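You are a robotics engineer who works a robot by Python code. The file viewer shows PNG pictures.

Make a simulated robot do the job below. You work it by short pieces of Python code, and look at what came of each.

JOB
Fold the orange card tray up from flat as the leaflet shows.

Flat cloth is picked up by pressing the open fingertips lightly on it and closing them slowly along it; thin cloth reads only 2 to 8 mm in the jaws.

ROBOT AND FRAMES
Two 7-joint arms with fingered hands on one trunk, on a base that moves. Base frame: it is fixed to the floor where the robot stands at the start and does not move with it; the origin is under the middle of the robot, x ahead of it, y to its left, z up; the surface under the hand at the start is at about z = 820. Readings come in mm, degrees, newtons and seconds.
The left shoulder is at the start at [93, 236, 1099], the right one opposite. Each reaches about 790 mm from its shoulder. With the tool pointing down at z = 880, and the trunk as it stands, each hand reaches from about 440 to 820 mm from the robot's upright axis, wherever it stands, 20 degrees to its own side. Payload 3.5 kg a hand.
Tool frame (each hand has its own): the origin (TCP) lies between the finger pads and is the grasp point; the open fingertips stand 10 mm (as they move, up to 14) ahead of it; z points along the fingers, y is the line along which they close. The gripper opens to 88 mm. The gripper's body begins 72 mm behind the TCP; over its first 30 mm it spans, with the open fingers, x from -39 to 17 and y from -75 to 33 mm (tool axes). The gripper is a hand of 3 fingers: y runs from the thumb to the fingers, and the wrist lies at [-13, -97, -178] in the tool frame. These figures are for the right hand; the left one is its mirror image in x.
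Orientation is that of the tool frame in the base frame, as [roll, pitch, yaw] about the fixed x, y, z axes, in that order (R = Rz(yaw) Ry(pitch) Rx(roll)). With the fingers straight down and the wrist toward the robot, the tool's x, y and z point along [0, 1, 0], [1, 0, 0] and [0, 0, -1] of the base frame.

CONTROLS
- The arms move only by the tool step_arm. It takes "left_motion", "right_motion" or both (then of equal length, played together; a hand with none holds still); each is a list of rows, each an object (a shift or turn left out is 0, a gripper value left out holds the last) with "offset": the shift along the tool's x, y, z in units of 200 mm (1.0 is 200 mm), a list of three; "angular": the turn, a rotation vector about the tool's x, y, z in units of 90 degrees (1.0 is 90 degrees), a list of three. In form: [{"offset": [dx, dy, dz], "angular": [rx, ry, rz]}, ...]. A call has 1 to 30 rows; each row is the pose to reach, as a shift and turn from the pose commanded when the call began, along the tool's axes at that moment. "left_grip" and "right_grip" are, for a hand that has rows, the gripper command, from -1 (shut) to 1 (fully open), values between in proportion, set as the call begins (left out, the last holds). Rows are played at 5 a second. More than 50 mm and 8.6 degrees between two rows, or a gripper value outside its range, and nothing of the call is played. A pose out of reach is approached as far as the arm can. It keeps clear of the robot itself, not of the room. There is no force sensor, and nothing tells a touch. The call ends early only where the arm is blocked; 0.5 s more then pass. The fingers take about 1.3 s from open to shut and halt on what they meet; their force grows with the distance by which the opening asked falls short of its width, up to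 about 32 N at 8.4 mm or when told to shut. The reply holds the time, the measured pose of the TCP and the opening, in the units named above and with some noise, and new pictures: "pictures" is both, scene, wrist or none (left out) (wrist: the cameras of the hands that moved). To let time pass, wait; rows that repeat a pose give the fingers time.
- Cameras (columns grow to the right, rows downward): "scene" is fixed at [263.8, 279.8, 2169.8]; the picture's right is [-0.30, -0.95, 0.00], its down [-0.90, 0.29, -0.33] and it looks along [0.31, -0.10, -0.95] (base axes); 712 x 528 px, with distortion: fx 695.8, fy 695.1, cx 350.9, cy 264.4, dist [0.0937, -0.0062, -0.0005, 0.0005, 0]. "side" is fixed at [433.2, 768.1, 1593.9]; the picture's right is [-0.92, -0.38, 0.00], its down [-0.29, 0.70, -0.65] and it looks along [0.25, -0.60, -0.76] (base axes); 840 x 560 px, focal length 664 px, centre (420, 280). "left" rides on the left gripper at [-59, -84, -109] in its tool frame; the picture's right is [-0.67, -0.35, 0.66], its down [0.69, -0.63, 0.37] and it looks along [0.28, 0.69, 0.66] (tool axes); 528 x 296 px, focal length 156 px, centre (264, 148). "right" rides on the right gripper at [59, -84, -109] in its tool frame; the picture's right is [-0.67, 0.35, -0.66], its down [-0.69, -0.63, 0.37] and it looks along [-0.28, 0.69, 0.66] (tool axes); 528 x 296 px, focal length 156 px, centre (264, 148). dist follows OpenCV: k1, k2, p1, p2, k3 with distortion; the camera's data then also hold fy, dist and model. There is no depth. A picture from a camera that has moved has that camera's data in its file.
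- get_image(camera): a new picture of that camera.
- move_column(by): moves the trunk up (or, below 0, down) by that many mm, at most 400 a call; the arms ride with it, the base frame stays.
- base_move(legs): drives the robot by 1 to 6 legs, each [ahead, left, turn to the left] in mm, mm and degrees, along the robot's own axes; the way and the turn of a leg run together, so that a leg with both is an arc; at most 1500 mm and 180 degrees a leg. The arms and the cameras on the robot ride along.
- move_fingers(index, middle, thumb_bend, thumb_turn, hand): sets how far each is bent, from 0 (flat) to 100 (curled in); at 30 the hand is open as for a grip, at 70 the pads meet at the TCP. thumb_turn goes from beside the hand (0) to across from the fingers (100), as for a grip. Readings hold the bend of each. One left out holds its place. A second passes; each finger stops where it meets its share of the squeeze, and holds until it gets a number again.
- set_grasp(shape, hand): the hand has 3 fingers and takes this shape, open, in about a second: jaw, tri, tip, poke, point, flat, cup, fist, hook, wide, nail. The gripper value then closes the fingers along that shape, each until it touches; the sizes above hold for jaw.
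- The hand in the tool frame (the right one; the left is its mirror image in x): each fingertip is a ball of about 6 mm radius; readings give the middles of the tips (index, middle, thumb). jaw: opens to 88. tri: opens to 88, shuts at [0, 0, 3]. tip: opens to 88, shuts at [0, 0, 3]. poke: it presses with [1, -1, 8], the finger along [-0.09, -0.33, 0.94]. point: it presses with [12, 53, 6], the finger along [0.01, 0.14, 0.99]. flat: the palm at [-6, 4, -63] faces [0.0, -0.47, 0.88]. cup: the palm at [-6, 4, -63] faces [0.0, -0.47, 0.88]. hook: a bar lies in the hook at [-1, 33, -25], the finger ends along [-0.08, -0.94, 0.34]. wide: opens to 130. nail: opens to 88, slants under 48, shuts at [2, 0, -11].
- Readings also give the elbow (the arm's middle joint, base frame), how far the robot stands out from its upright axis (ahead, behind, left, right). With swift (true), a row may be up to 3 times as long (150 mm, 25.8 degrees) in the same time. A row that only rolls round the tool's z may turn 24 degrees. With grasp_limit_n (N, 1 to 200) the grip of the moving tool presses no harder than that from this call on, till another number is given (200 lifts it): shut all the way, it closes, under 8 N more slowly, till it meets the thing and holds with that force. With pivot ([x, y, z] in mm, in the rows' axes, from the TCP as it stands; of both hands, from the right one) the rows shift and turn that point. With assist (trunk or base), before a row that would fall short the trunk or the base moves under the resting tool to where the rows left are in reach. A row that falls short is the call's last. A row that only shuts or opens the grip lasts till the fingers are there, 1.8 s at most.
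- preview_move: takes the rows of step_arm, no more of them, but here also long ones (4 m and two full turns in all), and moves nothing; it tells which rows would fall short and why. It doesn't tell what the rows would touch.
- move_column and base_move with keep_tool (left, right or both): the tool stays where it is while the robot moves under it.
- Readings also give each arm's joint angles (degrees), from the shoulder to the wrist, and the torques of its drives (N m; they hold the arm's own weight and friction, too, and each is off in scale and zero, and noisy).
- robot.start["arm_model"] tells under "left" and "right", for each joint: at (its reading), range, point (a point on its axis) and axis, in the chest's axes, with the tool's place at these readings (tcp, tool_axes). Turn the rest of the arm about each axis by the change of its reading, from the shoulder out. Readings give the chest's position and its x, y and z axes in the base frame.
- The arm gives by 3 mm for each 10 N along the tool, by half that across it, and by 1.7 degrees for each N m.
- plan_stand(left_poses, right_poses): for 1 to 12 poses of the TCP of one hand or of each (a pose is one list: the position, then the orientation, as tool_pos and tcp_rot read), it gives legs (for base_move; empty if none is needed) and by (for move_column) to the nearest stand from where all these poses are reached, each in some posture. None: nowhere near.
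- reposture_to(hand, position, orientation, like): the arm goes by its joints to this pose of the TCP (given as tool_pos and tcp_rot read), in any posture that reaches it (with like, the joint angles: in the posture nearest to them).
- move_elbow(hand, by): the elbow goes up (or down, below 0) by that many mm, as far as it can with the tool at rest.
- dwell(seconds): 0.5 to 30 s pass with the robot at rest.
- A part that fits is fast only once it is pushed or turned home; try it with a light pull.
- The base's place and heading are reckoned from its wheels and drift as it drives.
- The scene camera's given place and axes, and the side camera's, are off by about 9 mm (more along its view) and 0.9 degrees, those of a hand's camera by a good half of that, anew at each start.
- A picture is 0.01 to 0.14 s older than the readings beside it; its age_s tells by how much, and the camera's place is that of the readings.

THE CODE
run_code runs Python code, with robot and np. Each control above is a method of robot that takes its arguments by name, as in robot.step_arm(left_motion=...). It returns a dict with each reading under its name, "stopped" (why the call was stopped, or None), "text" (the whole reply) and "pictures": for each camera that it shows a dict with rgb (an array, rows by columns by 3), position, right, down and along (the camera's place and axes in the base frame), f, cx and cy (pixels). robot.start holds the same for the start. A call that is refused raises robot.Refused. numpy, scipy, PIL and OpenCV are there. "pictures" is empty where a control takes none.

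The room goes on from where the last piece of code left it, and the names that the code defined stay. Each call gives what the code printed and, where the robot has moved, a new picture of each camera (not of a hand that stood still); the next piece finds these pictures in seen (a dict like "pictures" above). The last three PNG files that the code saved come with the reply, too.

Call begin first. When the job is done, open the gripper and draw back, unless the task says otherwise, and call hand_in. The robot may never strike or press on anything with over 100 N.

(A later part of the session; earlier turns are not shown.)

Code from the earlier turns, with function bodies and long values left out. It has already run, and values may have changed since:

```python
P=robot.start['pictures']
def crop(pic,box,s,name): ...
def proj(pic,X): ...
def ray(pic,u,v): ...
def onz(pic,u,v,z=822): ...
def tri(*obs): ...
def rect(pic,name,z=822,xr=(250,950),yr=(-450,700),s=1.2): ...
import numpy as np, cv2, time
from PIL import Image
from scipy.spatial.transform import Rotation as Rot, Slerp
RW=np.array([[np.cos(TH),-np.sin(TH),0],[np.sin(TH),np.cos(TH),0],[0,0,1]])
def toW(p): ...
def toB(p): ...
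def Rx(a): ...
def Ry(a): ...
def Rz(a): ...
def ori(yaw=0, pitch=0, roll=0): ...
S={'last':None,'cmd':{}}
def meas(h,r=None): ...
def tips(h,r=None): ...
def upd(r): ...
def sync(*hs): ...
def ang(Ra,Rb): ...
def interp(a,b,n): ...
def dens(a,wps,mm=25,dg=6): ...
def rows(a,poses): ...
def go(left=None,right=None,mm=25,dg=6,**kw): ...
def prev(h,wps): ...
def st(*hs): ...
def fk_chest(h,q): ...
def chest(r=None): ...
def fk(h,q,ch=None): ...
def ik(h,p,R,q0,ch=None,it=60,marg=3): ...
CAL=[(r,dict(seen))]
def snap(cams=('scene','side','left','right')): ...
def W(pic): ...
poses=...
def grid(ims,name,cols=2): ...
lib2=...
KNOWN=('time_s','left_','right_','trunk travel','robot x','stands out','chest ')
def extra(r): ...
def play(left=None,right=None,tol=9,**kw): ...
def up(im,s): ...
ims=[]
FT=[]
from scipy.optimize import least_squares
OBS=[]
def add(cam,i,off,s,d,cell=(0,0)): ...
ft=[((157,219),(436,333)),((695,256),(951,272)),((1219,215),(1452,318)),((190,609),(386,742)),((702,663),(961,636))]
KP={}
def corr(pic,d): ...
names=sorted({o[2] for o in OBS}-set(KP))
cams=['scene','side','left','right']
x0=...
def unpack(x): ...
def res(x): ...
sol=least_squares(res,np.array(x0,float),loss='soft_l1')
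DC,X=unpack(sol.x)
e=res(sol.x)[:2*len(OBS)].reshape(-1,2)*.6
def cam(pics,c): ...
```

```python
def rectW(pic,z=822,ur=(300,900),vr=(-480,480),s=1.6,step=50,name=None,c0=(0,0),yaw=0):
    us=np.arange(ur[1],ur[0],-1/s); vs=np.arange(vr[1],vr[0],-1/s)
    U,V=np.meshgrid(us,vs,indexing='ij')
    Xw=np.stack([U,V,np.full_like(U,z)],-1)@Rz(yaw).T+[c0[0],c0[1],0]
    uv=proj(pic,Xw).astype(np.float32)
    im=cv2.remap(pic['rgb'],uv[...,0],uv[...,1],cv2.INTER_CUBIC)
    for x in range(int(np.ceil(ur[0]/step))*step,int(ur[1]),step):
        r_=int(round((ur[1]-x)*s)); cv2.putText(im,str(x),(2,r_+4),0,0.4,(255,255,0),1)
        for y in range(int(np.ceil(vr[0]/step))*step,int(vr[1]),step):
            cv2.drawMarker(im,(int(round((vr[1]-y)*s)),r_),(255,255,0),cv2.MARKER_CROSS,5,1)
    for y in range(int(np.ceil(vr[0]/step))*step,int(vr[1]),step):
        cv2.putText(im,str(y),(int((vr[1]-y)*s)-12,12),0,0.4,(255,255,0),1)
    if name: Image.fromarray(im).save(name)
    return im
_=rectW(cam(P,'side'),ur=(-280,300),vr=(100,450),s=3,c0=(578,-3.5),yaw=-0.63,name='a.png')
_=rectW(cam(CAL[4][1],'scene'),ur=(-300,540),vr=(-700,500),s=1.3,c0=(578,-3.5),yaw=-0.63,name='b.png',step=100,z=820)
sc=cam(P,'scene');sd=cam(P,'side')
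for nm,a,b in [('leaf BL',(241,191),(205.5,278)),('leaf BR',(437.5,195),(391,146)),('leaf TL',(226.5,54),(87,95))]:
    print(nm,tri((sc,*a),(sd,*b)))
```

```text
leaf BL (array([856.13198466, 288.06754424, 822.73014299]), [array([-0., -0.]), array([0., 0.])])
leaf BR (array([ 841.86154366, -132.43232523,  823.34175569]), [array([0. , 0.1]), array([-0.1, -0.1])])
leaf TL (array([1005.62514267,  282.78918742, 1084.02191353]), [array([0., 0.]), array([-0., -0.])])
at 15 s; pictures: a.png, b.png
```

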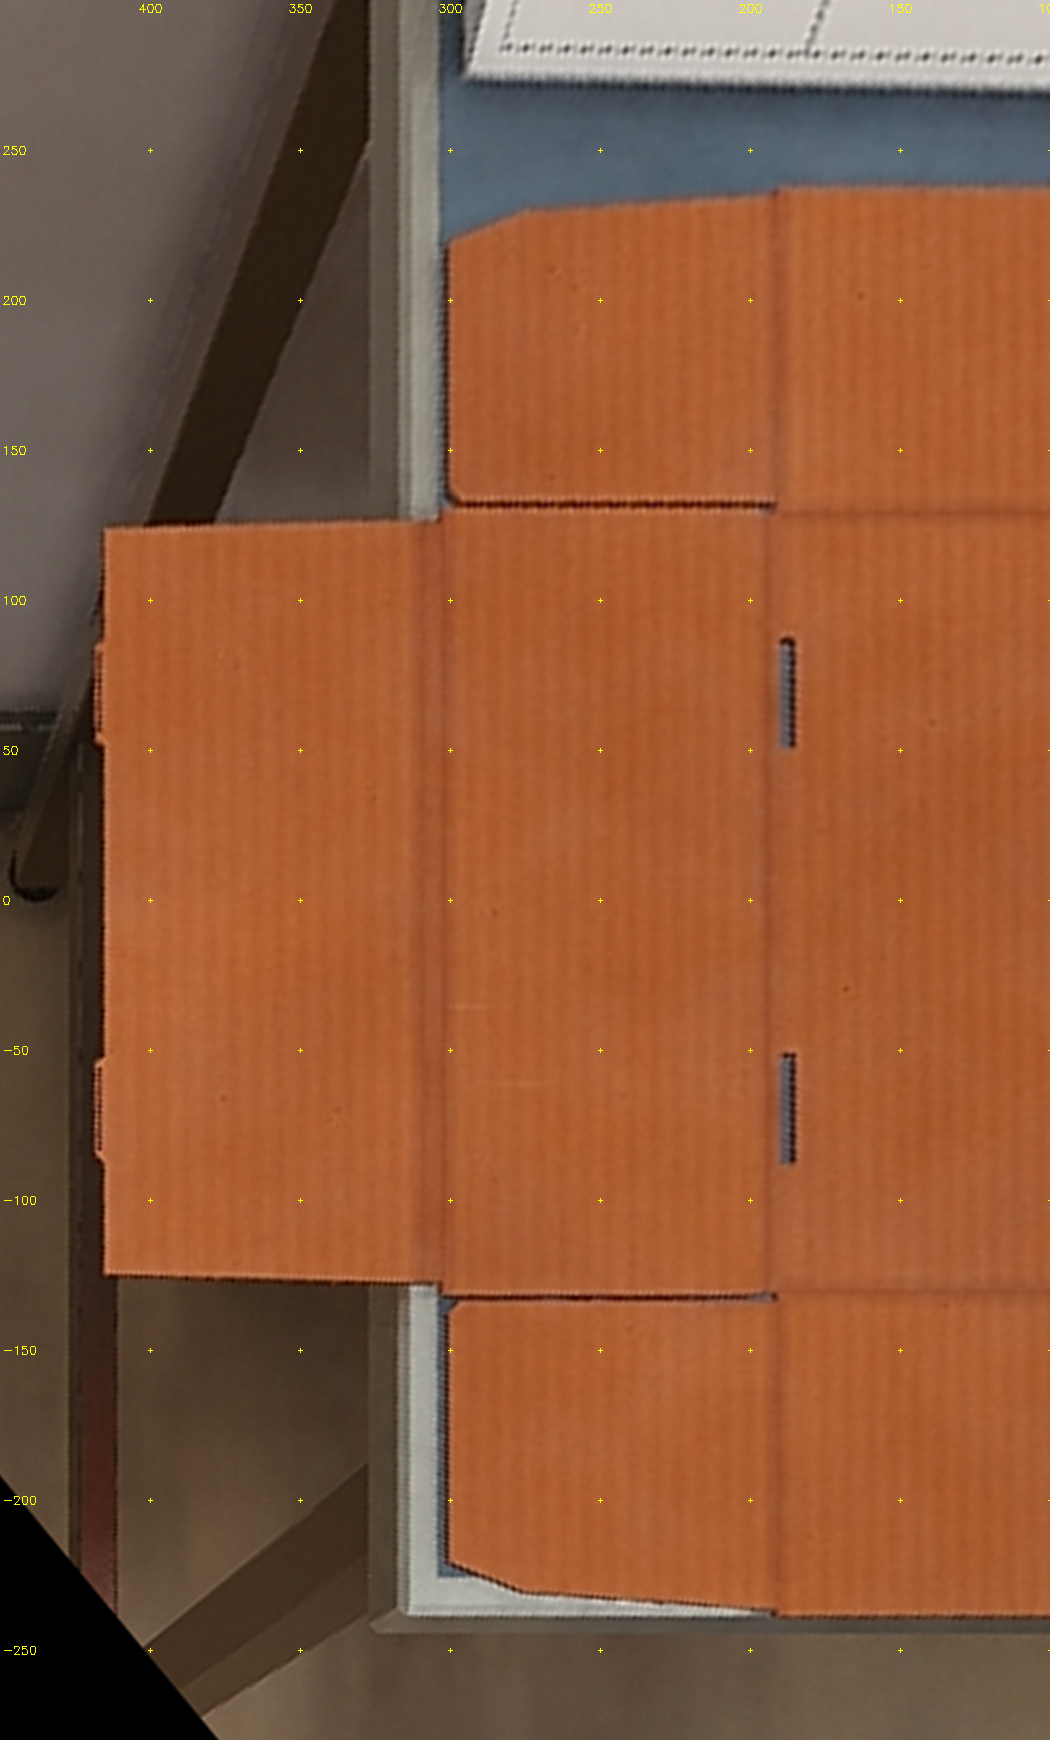

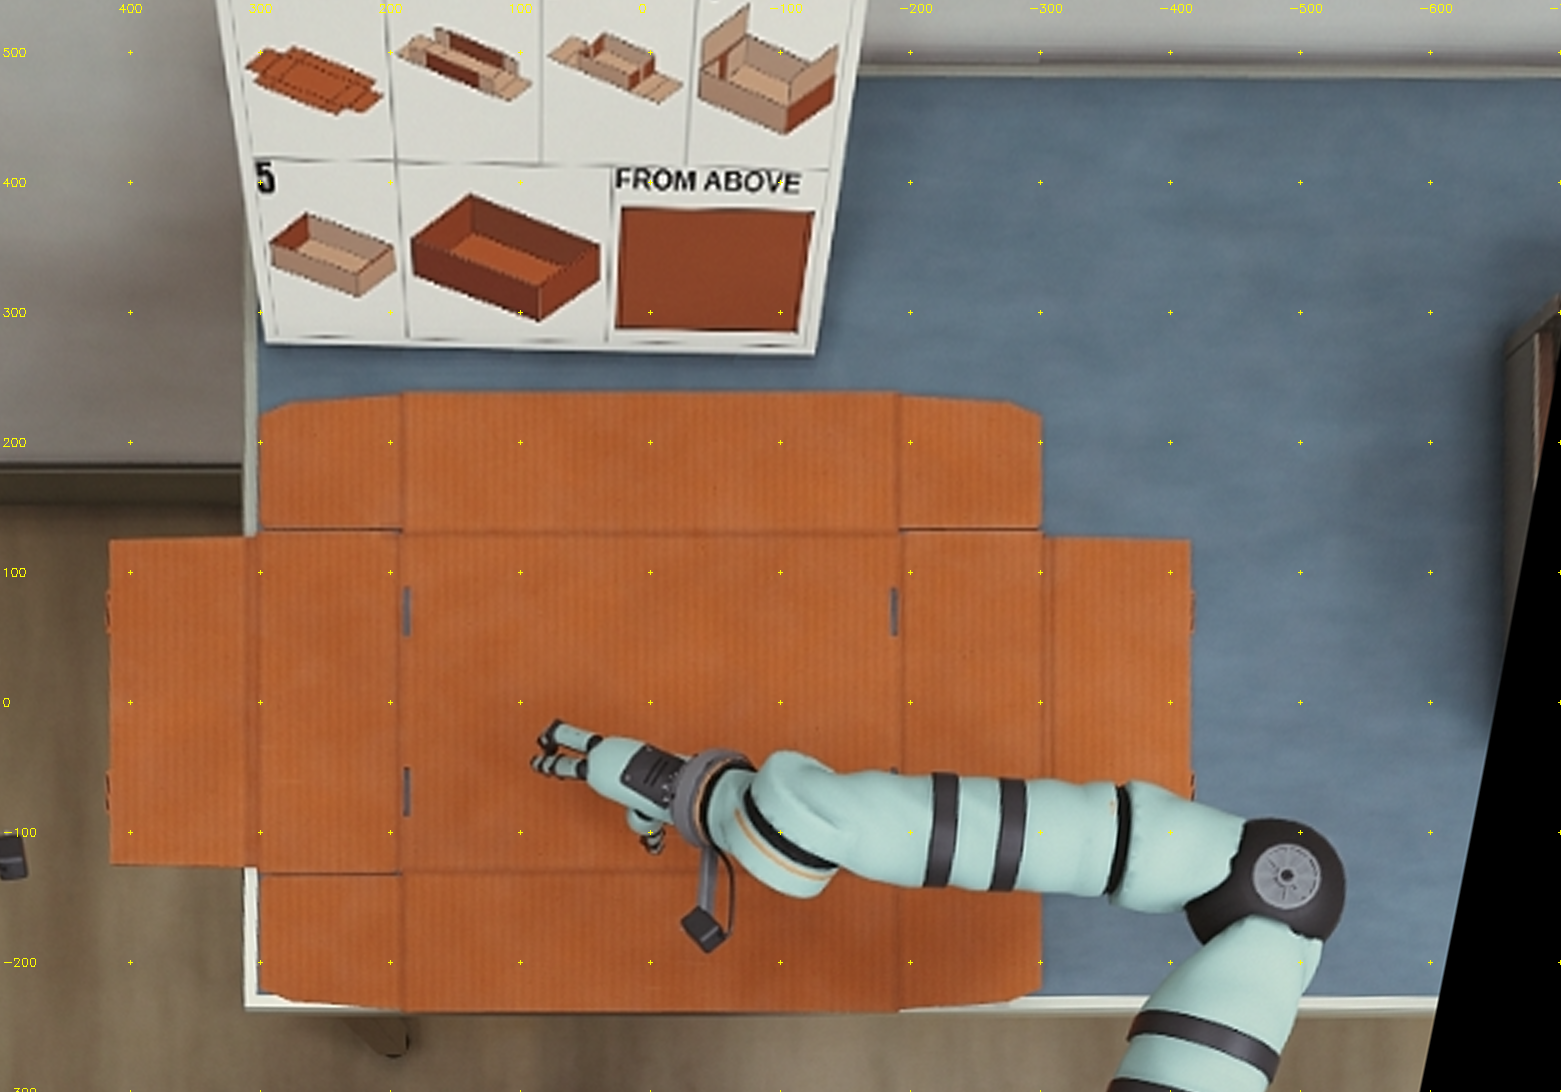

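```python
def axes(y,z):
    z=np.array(z,float);z/=np.linalg.norm(z);y=np.array(y,float);y-=z*(y@z);y/=np.linalg.norm(y);return np.array([np.cross(y,z),y,z]).T
def mir(q): q=np.array(q,float).copy(); q[4:]*=-1; return q
def repost(h,p,R,like=None):
    kw={} if like is None else {'like':[float(x) for x in like]}
    r=upd(robot.reposture_to(hand=h,position=[float(x) for x in toB(p)],orientation=[float(x) for x in Rot.from_matrix(RW@R).as_euler('xyz',degrees=True)],**kw))
    ex=extra(r)
    if ex: print('TEXT:',ex)
    sync(h); return r
ql=CAL[2][0]['left_joint angles']; print(fk('left',ql)[0],fk('right',mir(ql))[0],fk('right',mir(ql))[1].round(2))
go(right=(np.array([520,-200,1000]),ori(30,0)),left=(np.array([520,400,1100]),ori(0,10)),mm=35,dg=7)
Rh=axes([0,1,0],[1,0,0])
print(prev('left',[((500,300,1230),Rh)]))
print(prev('left',[((500,300,1230),Rz(-40)@Rh)]))
q,e,pts=ik('right',np.array([520,-250,1000]),ori(30,0),mir([57.5,66.2,-25.6,110,95.6,-84.2,31.8])); print(q.round(),e,pts.round())
st()
```

```text
[466.49629821 199.7769618  909.05945423] [ 447.95370746 -132.18065756  953.4142293 ] [[ 0.87 -0.36  0.33]
 [-0.39 -0.1   0.92]
 [-0.3  -0.93 -0.23]]
TEXT: ["left joints allow a turn about the tool's z of: [80.0, -70.0]", "right joints allow a turn about the tool's z of: [360.0, 0.0]"]
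every row is in reach
left fingertips at the last pose, as now bent (base frame): [[664.0, 445.0, 1236.0], [666.0, 446.0, 1222.0], [634.0, 351.0, 1230.0]]
every row is in reach
left fingertips at the last pose, as now bent (base frame): [[690.0, 424.0, 1236.0], [692.0, 424.0, 1222.0], [607.0, 371.0, 1231.0]]
[ 135.   89. -121.  116.  -92.   45. -169.] 11.942348277139226 [[  73. -174. 1085.]
 [  94. -231. 1114.]
 [ 122. -307. 1153.]
 [ 217. -476. 1242.]
 [ 302. -434. 1228.]
 [ 441. -308. 1177.]
 [ 470. -292. 1133.]]
left p [ 519.   400.9 1102.5] err [-1.   0.9  2.5] aerr [0.1 0.4 0.4] open 87.7 bend [30.0, 30.0, 30.0, 97.0]
   tips [[567.1, 395.9, 1108.7], [568.3, 410.0, 1107.9], [470.3, 400.9, 1093.2]] q [43.1, 100.7, -4.4, 108.3, 109.0, -82.0, 55.3] tq [6.36, 10.34, 5.88, -1.04, -0.16, 0.32, -0.01]
right p [ 519.4 -202.3  998.9] err [-0.6 -2.3 -1.1] aerr [ 0.1 -0.3  0. ] open 87.8 bend [30.0, 30.0, 30.0, 97.0]
   tips [[558.8, -173.7, 996.6], [566.9, -185.3, 995.9], [476.3, -227.0, 997.0]] q [98.8, 85.3, -74.3, 118.6, -111.0, 64.5, -165.9] tq [8.75, 3.99, 4.3, -1.55, -0.08, -0.32, 0.07]
at 18 s; pictures: scene, right, left, side
```

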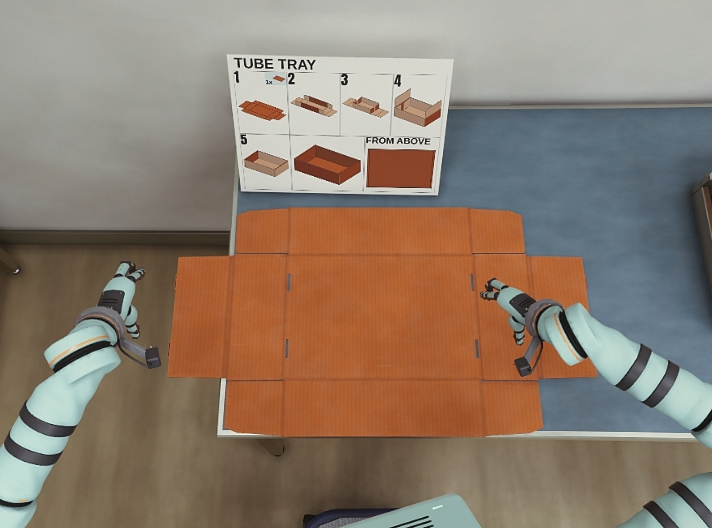

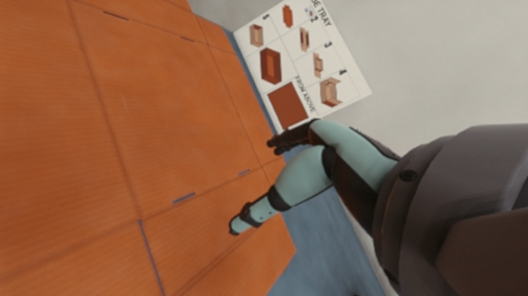

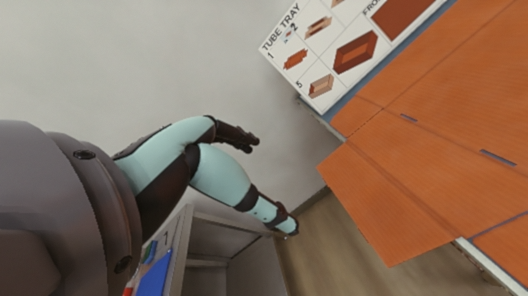

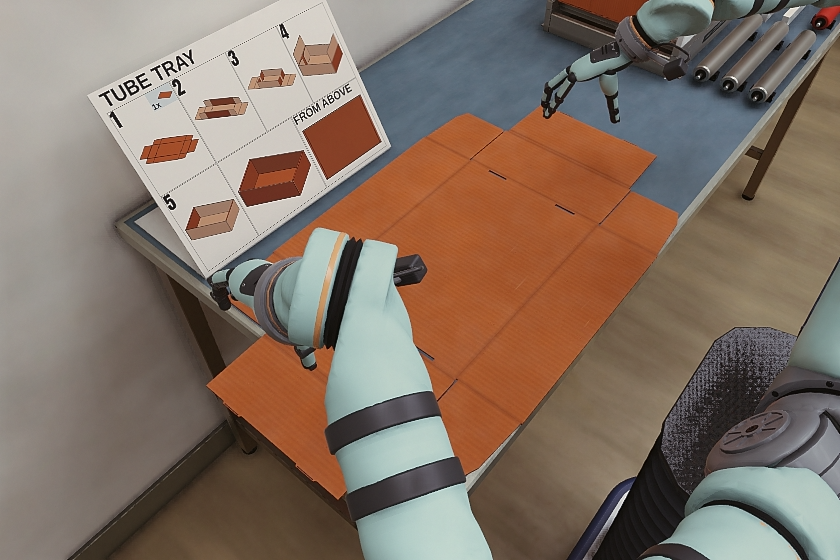

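```python
KNOWN=KNOWN+('left joints allow','right joints allow')
Rh2=Rx(25)@Rh
print(prev('left',[((520,330,1250),Rh2)]))
go(left=(np.array([520,330,1250]),Rh2),mm=35,dg=7); st('left')
SH={}
def grip(h,g,n=1,**kw):
    return play(**{h:[S['cmd'][h]]*n},**{h+'_grip':g},**kw)
def shape(h,s): 
    r=upd(robot.set_grasp(shape=s,hand=h)); return r
ims=[];ims2=[]
for s,g in [('jaw',None),('nail',None),('nail',-0.3),('hook',None),('point',None),('poke',None),('flat',None),('wide',None)]:
    if g is None: shape('left',s)
    else: grip('left',g,3)
    robot.dwell(seconds=0.5)
    pc=snap(('scene','side','left')); SH[(s,g)]=(S['last'],pc)
    print(s,g,S['last']['left_bend'],S['last']['left_fingertips'],S['last']['left_opening'])
    p,R=meas('left')
    c=proj(cam(pc,'side'),p+R@[0,0,-45]).astype(int); ims.append(up(pc['side']['rgb'][max(0,c[1]-125):c[1]+125,max(0,c[0]-125):c[0]+125],1.7))
    c=proj(cam(pc,'scene'),p+R@[0,0,-45]).astype(int); ims2.append(up(pc['scene']['rgb'][max(0,c[1]-75):c[1]+75,max(0,c[0]-75):c[0]+75],2.8))
grid(ims,'a.png',4);grid(ims2,'b.png',4)
grid([up(v[1]['left']['rgb'][50:270,110:330],2) for v in SH.values()],'c.png',4)
```

```text
every row is in reach
left fingertips at the last pose, as now bent (base frame): [[690.0, 461.0, 1276.0], [693.0, 468.0, 1264.0], [664.0, 378.0, 1229.0]]
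left p [ 521.4  331.1 1250.8] err [1.4 1.1 0.8] aerr [ 0.2  0.3 -0. ] open 87.7 bend [30.0, 30.0, 30.0, 97.0]
   tips [[523.4, 372.6, 1276.3], [524.4, 379.6, 1264.0], [522.3, 286.4, 1229.4]] q [55.9, 57.2, -5.2, 136.5, 28.9, -123.5, 155.0] tq [9.72, 5.87, 3.48, -0.12, -0.34, 0.03, -0.01]
jaw None [30.0, 30.0, 30.0, 97.0] [[-5.4, 48.5, 1.9], [8.7, 49.6, 2.9], [0.3, -49.5, 1.1]] 87.7
nail None [31.0, 90.0, 30.0, 97.0] [[-0.1, 47.9, 2.5], [8.6, -3.1, -36.6], [0.3, -49.5, 1.1]] 85.8
nail -0.3 [66.0, 93.0, 47.0, 100.0] [[-1.4, 22.4, -11.2], [7.1, -3.2, -39.0], [-1.6, -21.6, -11.3]] 30.9
hook None [58.0, 51.0, 74.0, 16.0] [[-7.1, 28.2, -14.7], [8.3, 32.7, -7.8], [-41.7, 40.8, -35.4]] 39.7
point None [28.0, 98.0, 100.0, 61.0] [[-10.9, 50.5, 1.3], [8.1, -6.4, -45.5], [-16.3, 29.0, -23.7]] 0.0
poke None [67.0, 89.0, 100.0, 92.0] [[-0.2, 4.5, 4.6], [9.1, -1.8, -34.5], [-10.2, 2.3, -32.3]] 0.0
flat None [4.0, 3.0, 34.0, 10.0] [[-7.8, 77.0, -17.3], [10.0, 85.5, -11.7], [-37.0, 45.8, -38.8]] 80.6
wide None [12.0, 15.0, 2.0, 76.0] [[-5.1, 70.9, -13.2], [9.3, 71.0, -10.9], [-12.1, -60.3, -6.9]] 108.8
at 37 s; pictures: scene, left, side, a.png, b.png, c.png
```

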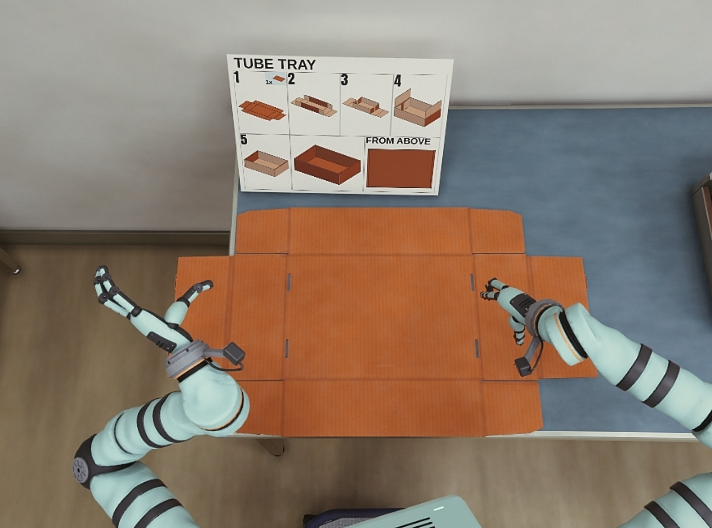

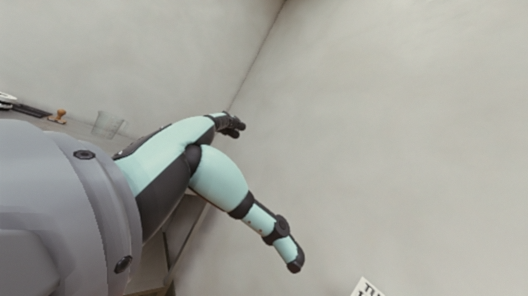

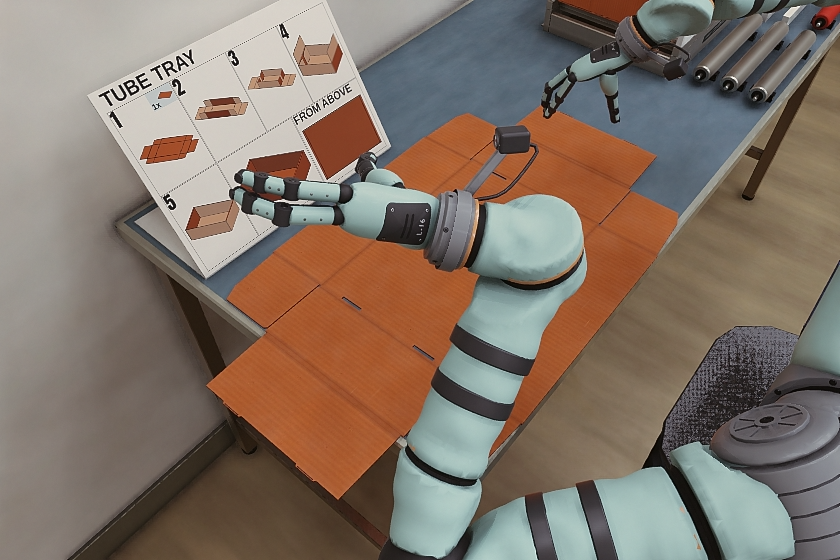

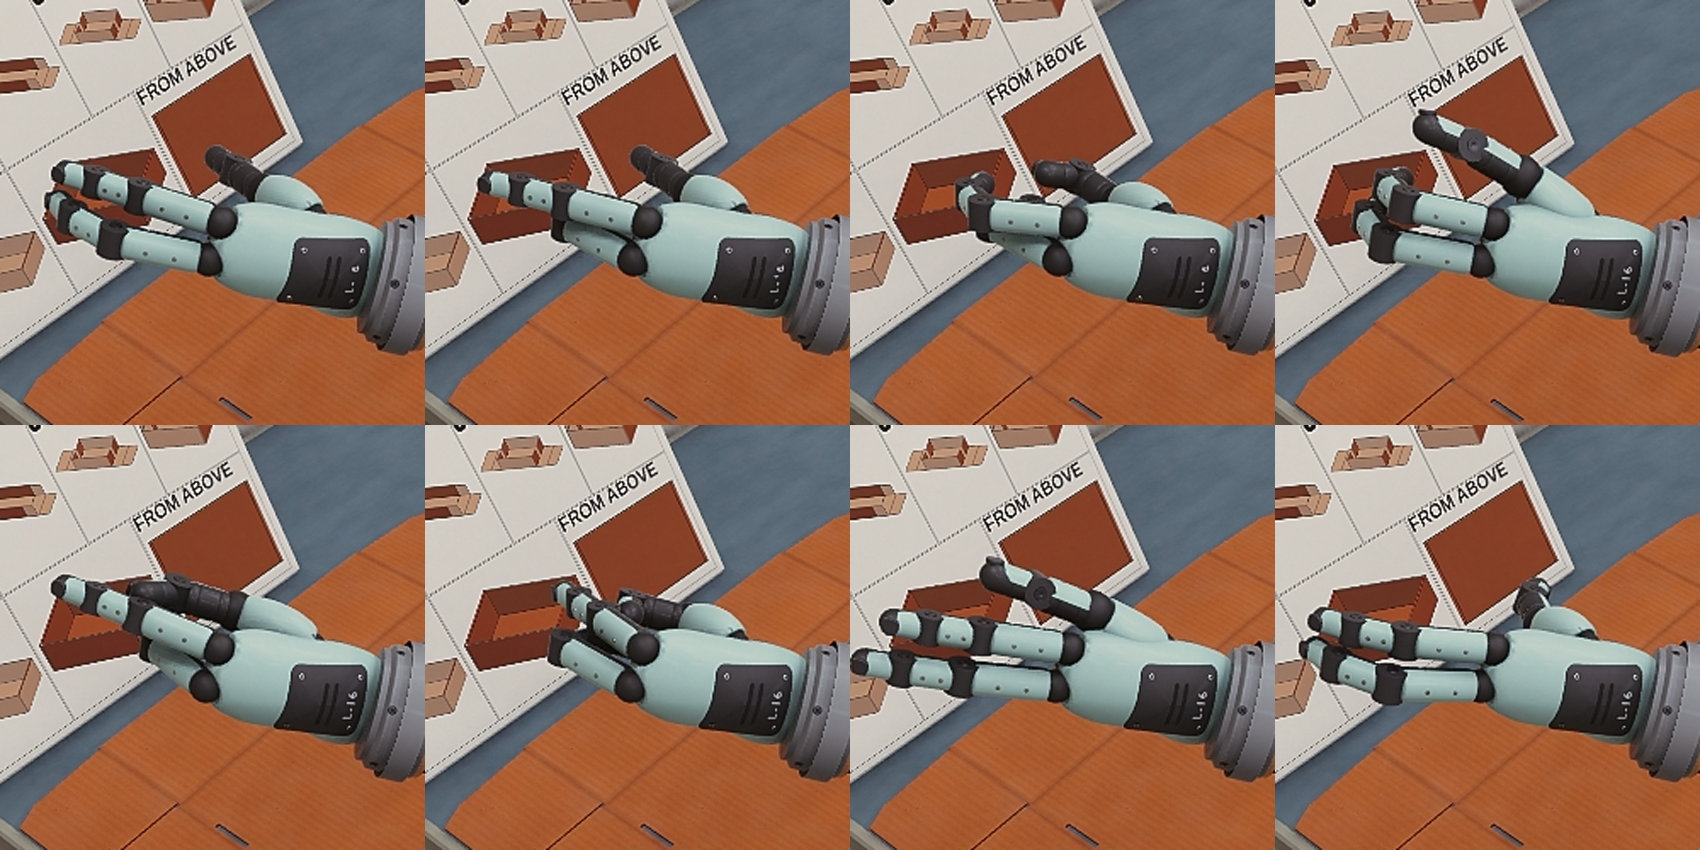

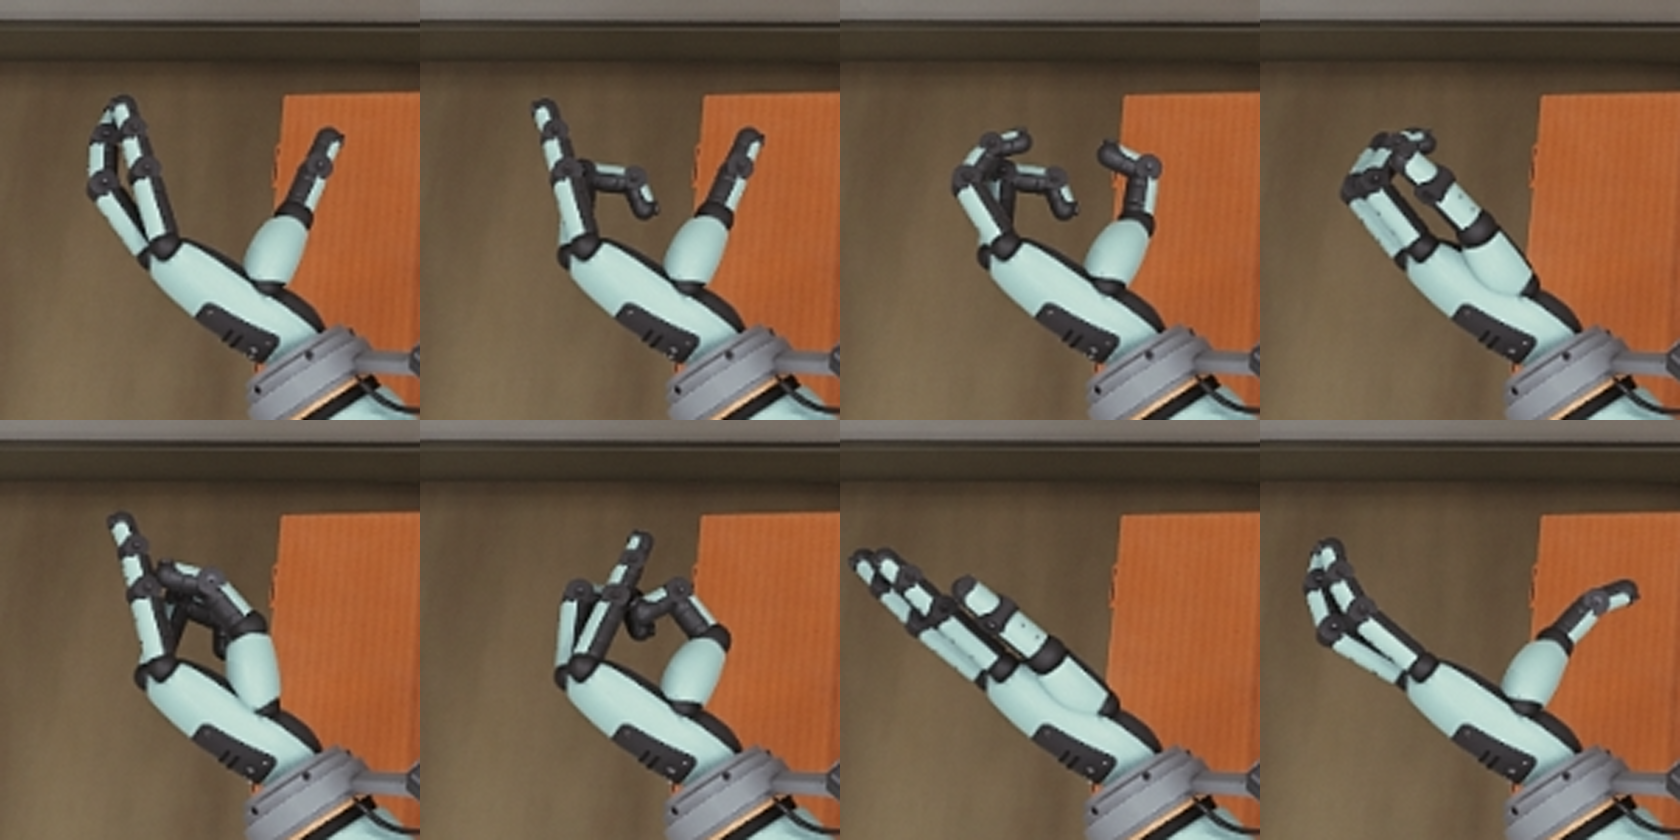

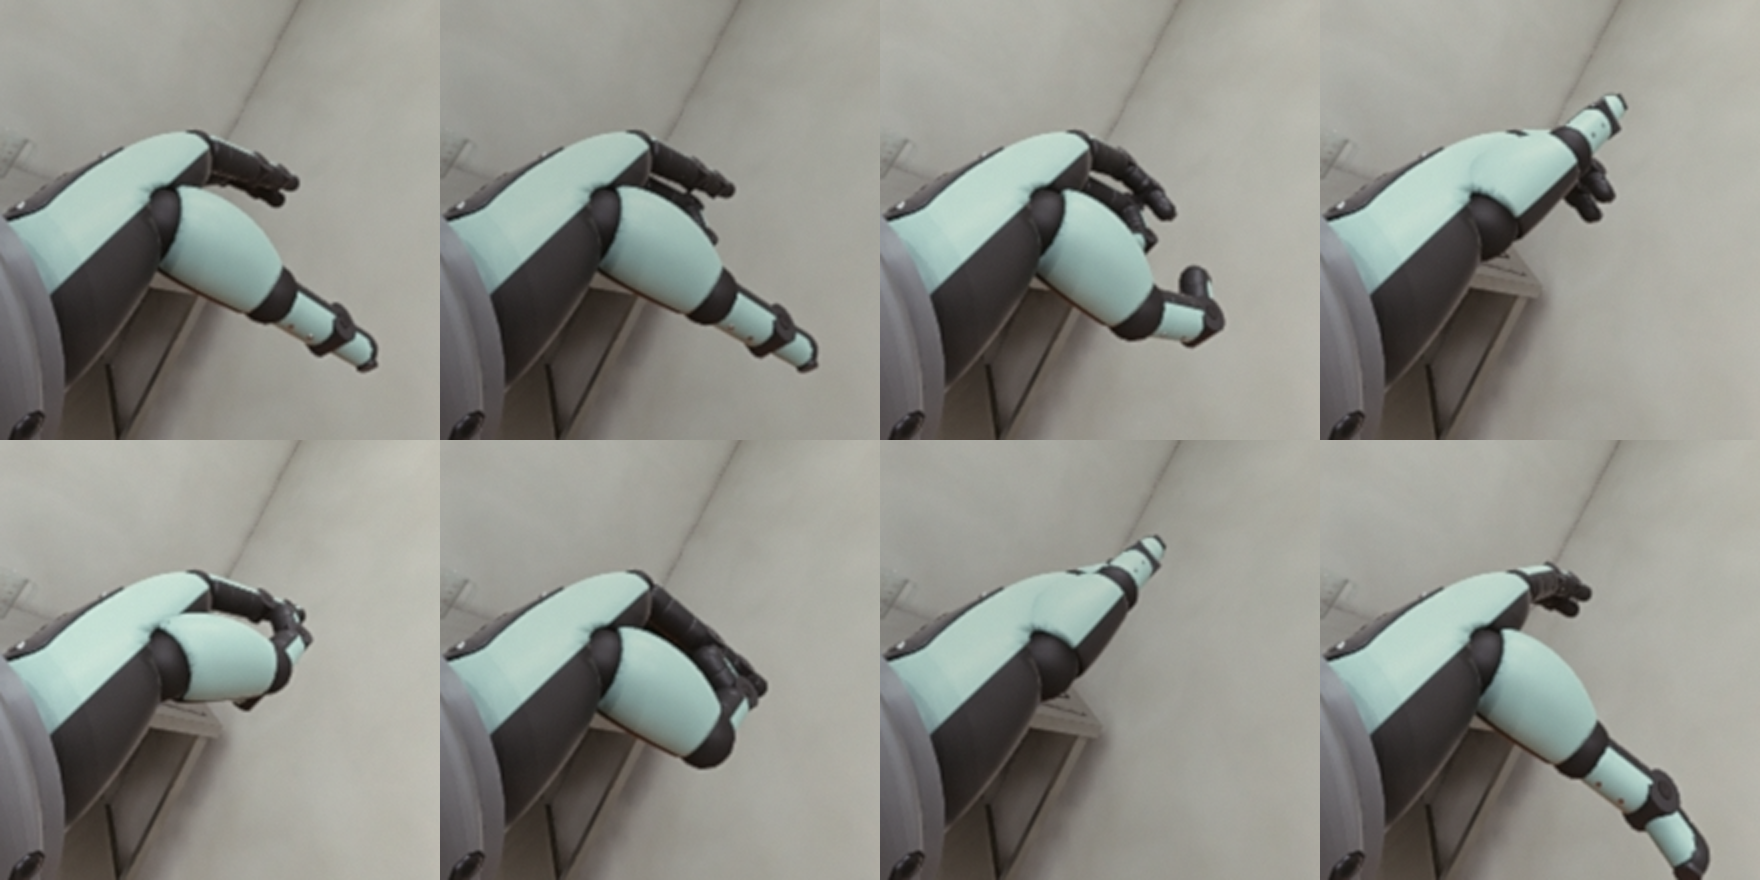

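```python
sd=cam(pc,'side'); pt=np.array([450,390,1310.]); d=pt-sd['position']; d/=np.linalg.norm(d); print(sd['position'],d,proj(sd,pt))
cands=[]
for a in (0,20,40,60):
    z=np.cross([0,0,-1],-d); z=z/np.linalg.norm(z); z=z if z[0]>0 else -z
    z=Rot.from_rotvec(d*np.radians(a)).apply(z)
    R=axes(np.cross(z,d),z); cands.append(R); print(a,R.round(2).T.tolist(),prev('left',[(pt,R)]))
```

```text
[ 182.75629564  591.28022632 1599.12553344] [ 0.60437246 -0.45519585 -0.65385829] [296.86185697 184.92480734]
0 [[0.6, -0.46, -0.65], [-0.52, 0.39, -0.76], [0.6, 0.8, 0.0]] every row is in reach
left fingertips at the last pose, as now bent (base frame): [[588.0, 533.0, 1261.0], [595.0, 525.0, 1251.0], [644.0, 454.0, 1364.0]]
20 [[0.6, -0.46, -0.65], [-0.29, 0.64, -0.71], [0.74, 0.62, 0.26]] every row is in reach
left fingertips at the last pose, as now bent (base frame): [[608.0, 547.0, 1262.0], [615.0, 540.0, 1252.0], [621.0, 445.0, 1358.0]]
40 [[0.6, -0.46, -0.65], [-0.01, 0.81, -0.58], [0.8, 0.36, 0.49]] every row is in reach
left fingertips at the last pose, as now bent (base frame): [[630.0, 556.0, 1268.0], [637.0, 548.0, 1259.0], [599.0, 442.0, 1346.0]]
60 [[0.6, -0.46, -0.65], [0.26, 0.89, -0.38], [0.75, 0.06, 0.66]] every row is in reach
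left fingertips at the last pose, as now bent (base frame): [[651.0, 559.0, 1280.0], [659.0, 551.0, 1271.0], [581.0, 447.0, 1329.0]]
at 37 s; pictures: scene, side
```

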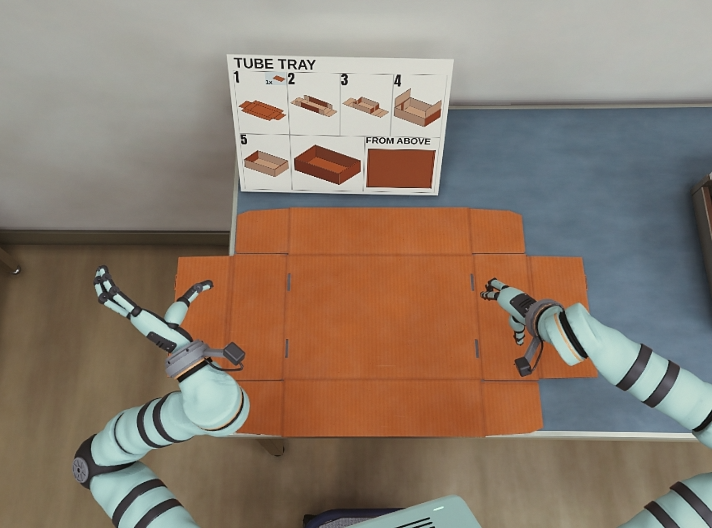

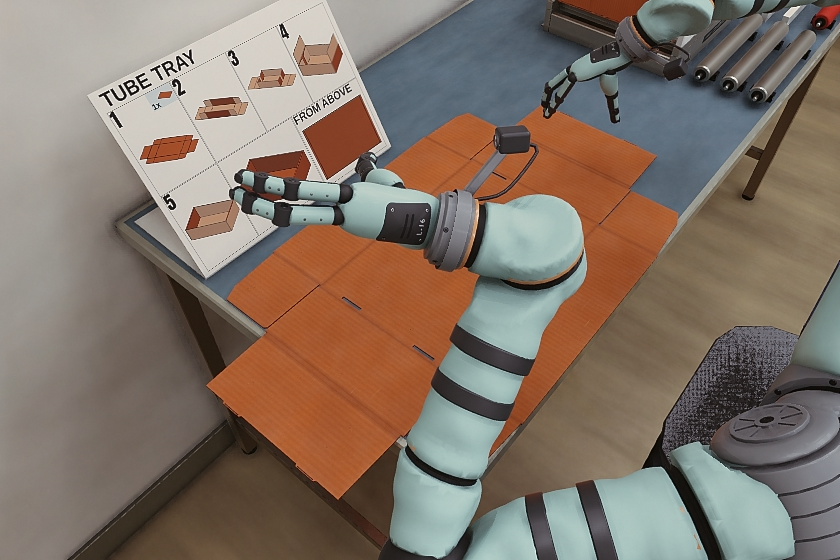

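```python
go(left=(pt,cands[1]),mm=35,dg=7); st('left')
def prof(pc,r_,h='left',x=0,s=3,yr=(-110,100),zr=(-150,30),c='side',g=10):
    p,R=meas(h,r_); ys=np.arange(yr[0],yr[1],1/s); zs=np.arange(zr[0],zr[1],1/s)
    Z,Y=np.meshgrid(zs,ys,indexing='ij'); Xw=np.stack([np.full_like(Z,x),Y,Z],-1)@R.T+p
    uv=proj(cam(pc,c),Xw).astype(np.float32); im=cv2.remap(pc[c]['rgb'],uv[...,0],uv[...,1],cv2.INTER_CUBIC)
    for y in range(int(np.ceil(yr[0]/g))*g,yr[1],g):
        for z in range(int(np.ceil(zr[0]/g))*g,zr[1],g):
            cv2.circle(im,(int((y-yr[0])*s),int((z-zr[0])*s)),1 if (y%50 or z%50) else 3,(255,255,0),-1)
    for t in r_[h+'_fingertips']: cv2.circle(im,(int((t[1]-yr[0])*s),int((t[2]-zr[0])*s)),int(6*s),(0,255,0),1)
    return im
ims=[]
for s,g in [('jaw',None),('jaw',-1),('point',None),('hook',None),('nail',0.05),('nail',-0.4)]:
    shape('left',s)
    if g is not None: grip('left',g,3)
    robot.dwell(seconds=0.5)
    pc=snap(('side',)); SH[(s,g,'p')]=(S['last'],pc)
    print(s,g,S['last']['left_bend'],S['last']['left_fingertips'],S['last']['left_opening'])
    ims.append(prof(pc,S['last'],x=-3))
grid(ims,'a.png',3)
grid([prof(SH[k][1],SH[k][0],x=-3,s=10,yr=(-55,55),zr=(-40,10)) for k in [('nail',0.05,'p'),('nail',-0.4,'p')]],'b.png',1)
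```

```text
left p [ 449.7  389.2 1310.9] err [-0.3 -0.8  0.9] aerr [0.3 0.5 0.5] open 129.9 bend [13.0, 15.0, 0.0, 100.0]
   tips [[417.1, 428.9, 1261.9], [426.2, 424.0, 1251.9], [461.1, 334.6, 1357.2]] q [88.2, 6.8, 18.8, 120.9, -29.9, -128.9, 168.6] tq [11.62, 3.55, -0.98, -0.12, 0.18, 0.41, -0.09]
jaw None [31.0, 29.0, 24.0, 99.0] [[-5.0, 49.9, 1.8], [9.1, 51.3, 2.5], [-1.8, -51.2, 0.4]] 84.8
jaw -1 [72.0, 72.0, 75.0, 100.0] [[-4.8, -1.7, 2.2], [9.0, 0.5, 1.7], [1.5, 0.6, 0.5]] 0.1
point None [28.0, 97.0, 100.0, 60.0] [[-10.7, 52.7, -0.7], [7.8, -6.5, -45.5], [-15.8, 28.7, -22.5]] 0.1
hook None [58.0, 52.0, 77.0, 14.0] [[-6.7, 28.3, -13.1], [7.9, 32.3, -7.8], [-40.0, 41.0, -34.7]] 39.8
nail 0.05 [56.0, 93.0, 38.0, 100.0] [[0.4, 29.4, -10.8], [8.0, -3.4, -39.1], [-0.3, -30.1, -10.3]] 47.5
nail -0.4 [70.0, 93.0, 50.0, 100.0] [[-2.0, 18.3, -10.3], [8.0, -3.4, -39.1], [-1.7, -19.7, -11.2]] 27.2
at 59 s; pictures: scene, left, side, a.png, b.png
```

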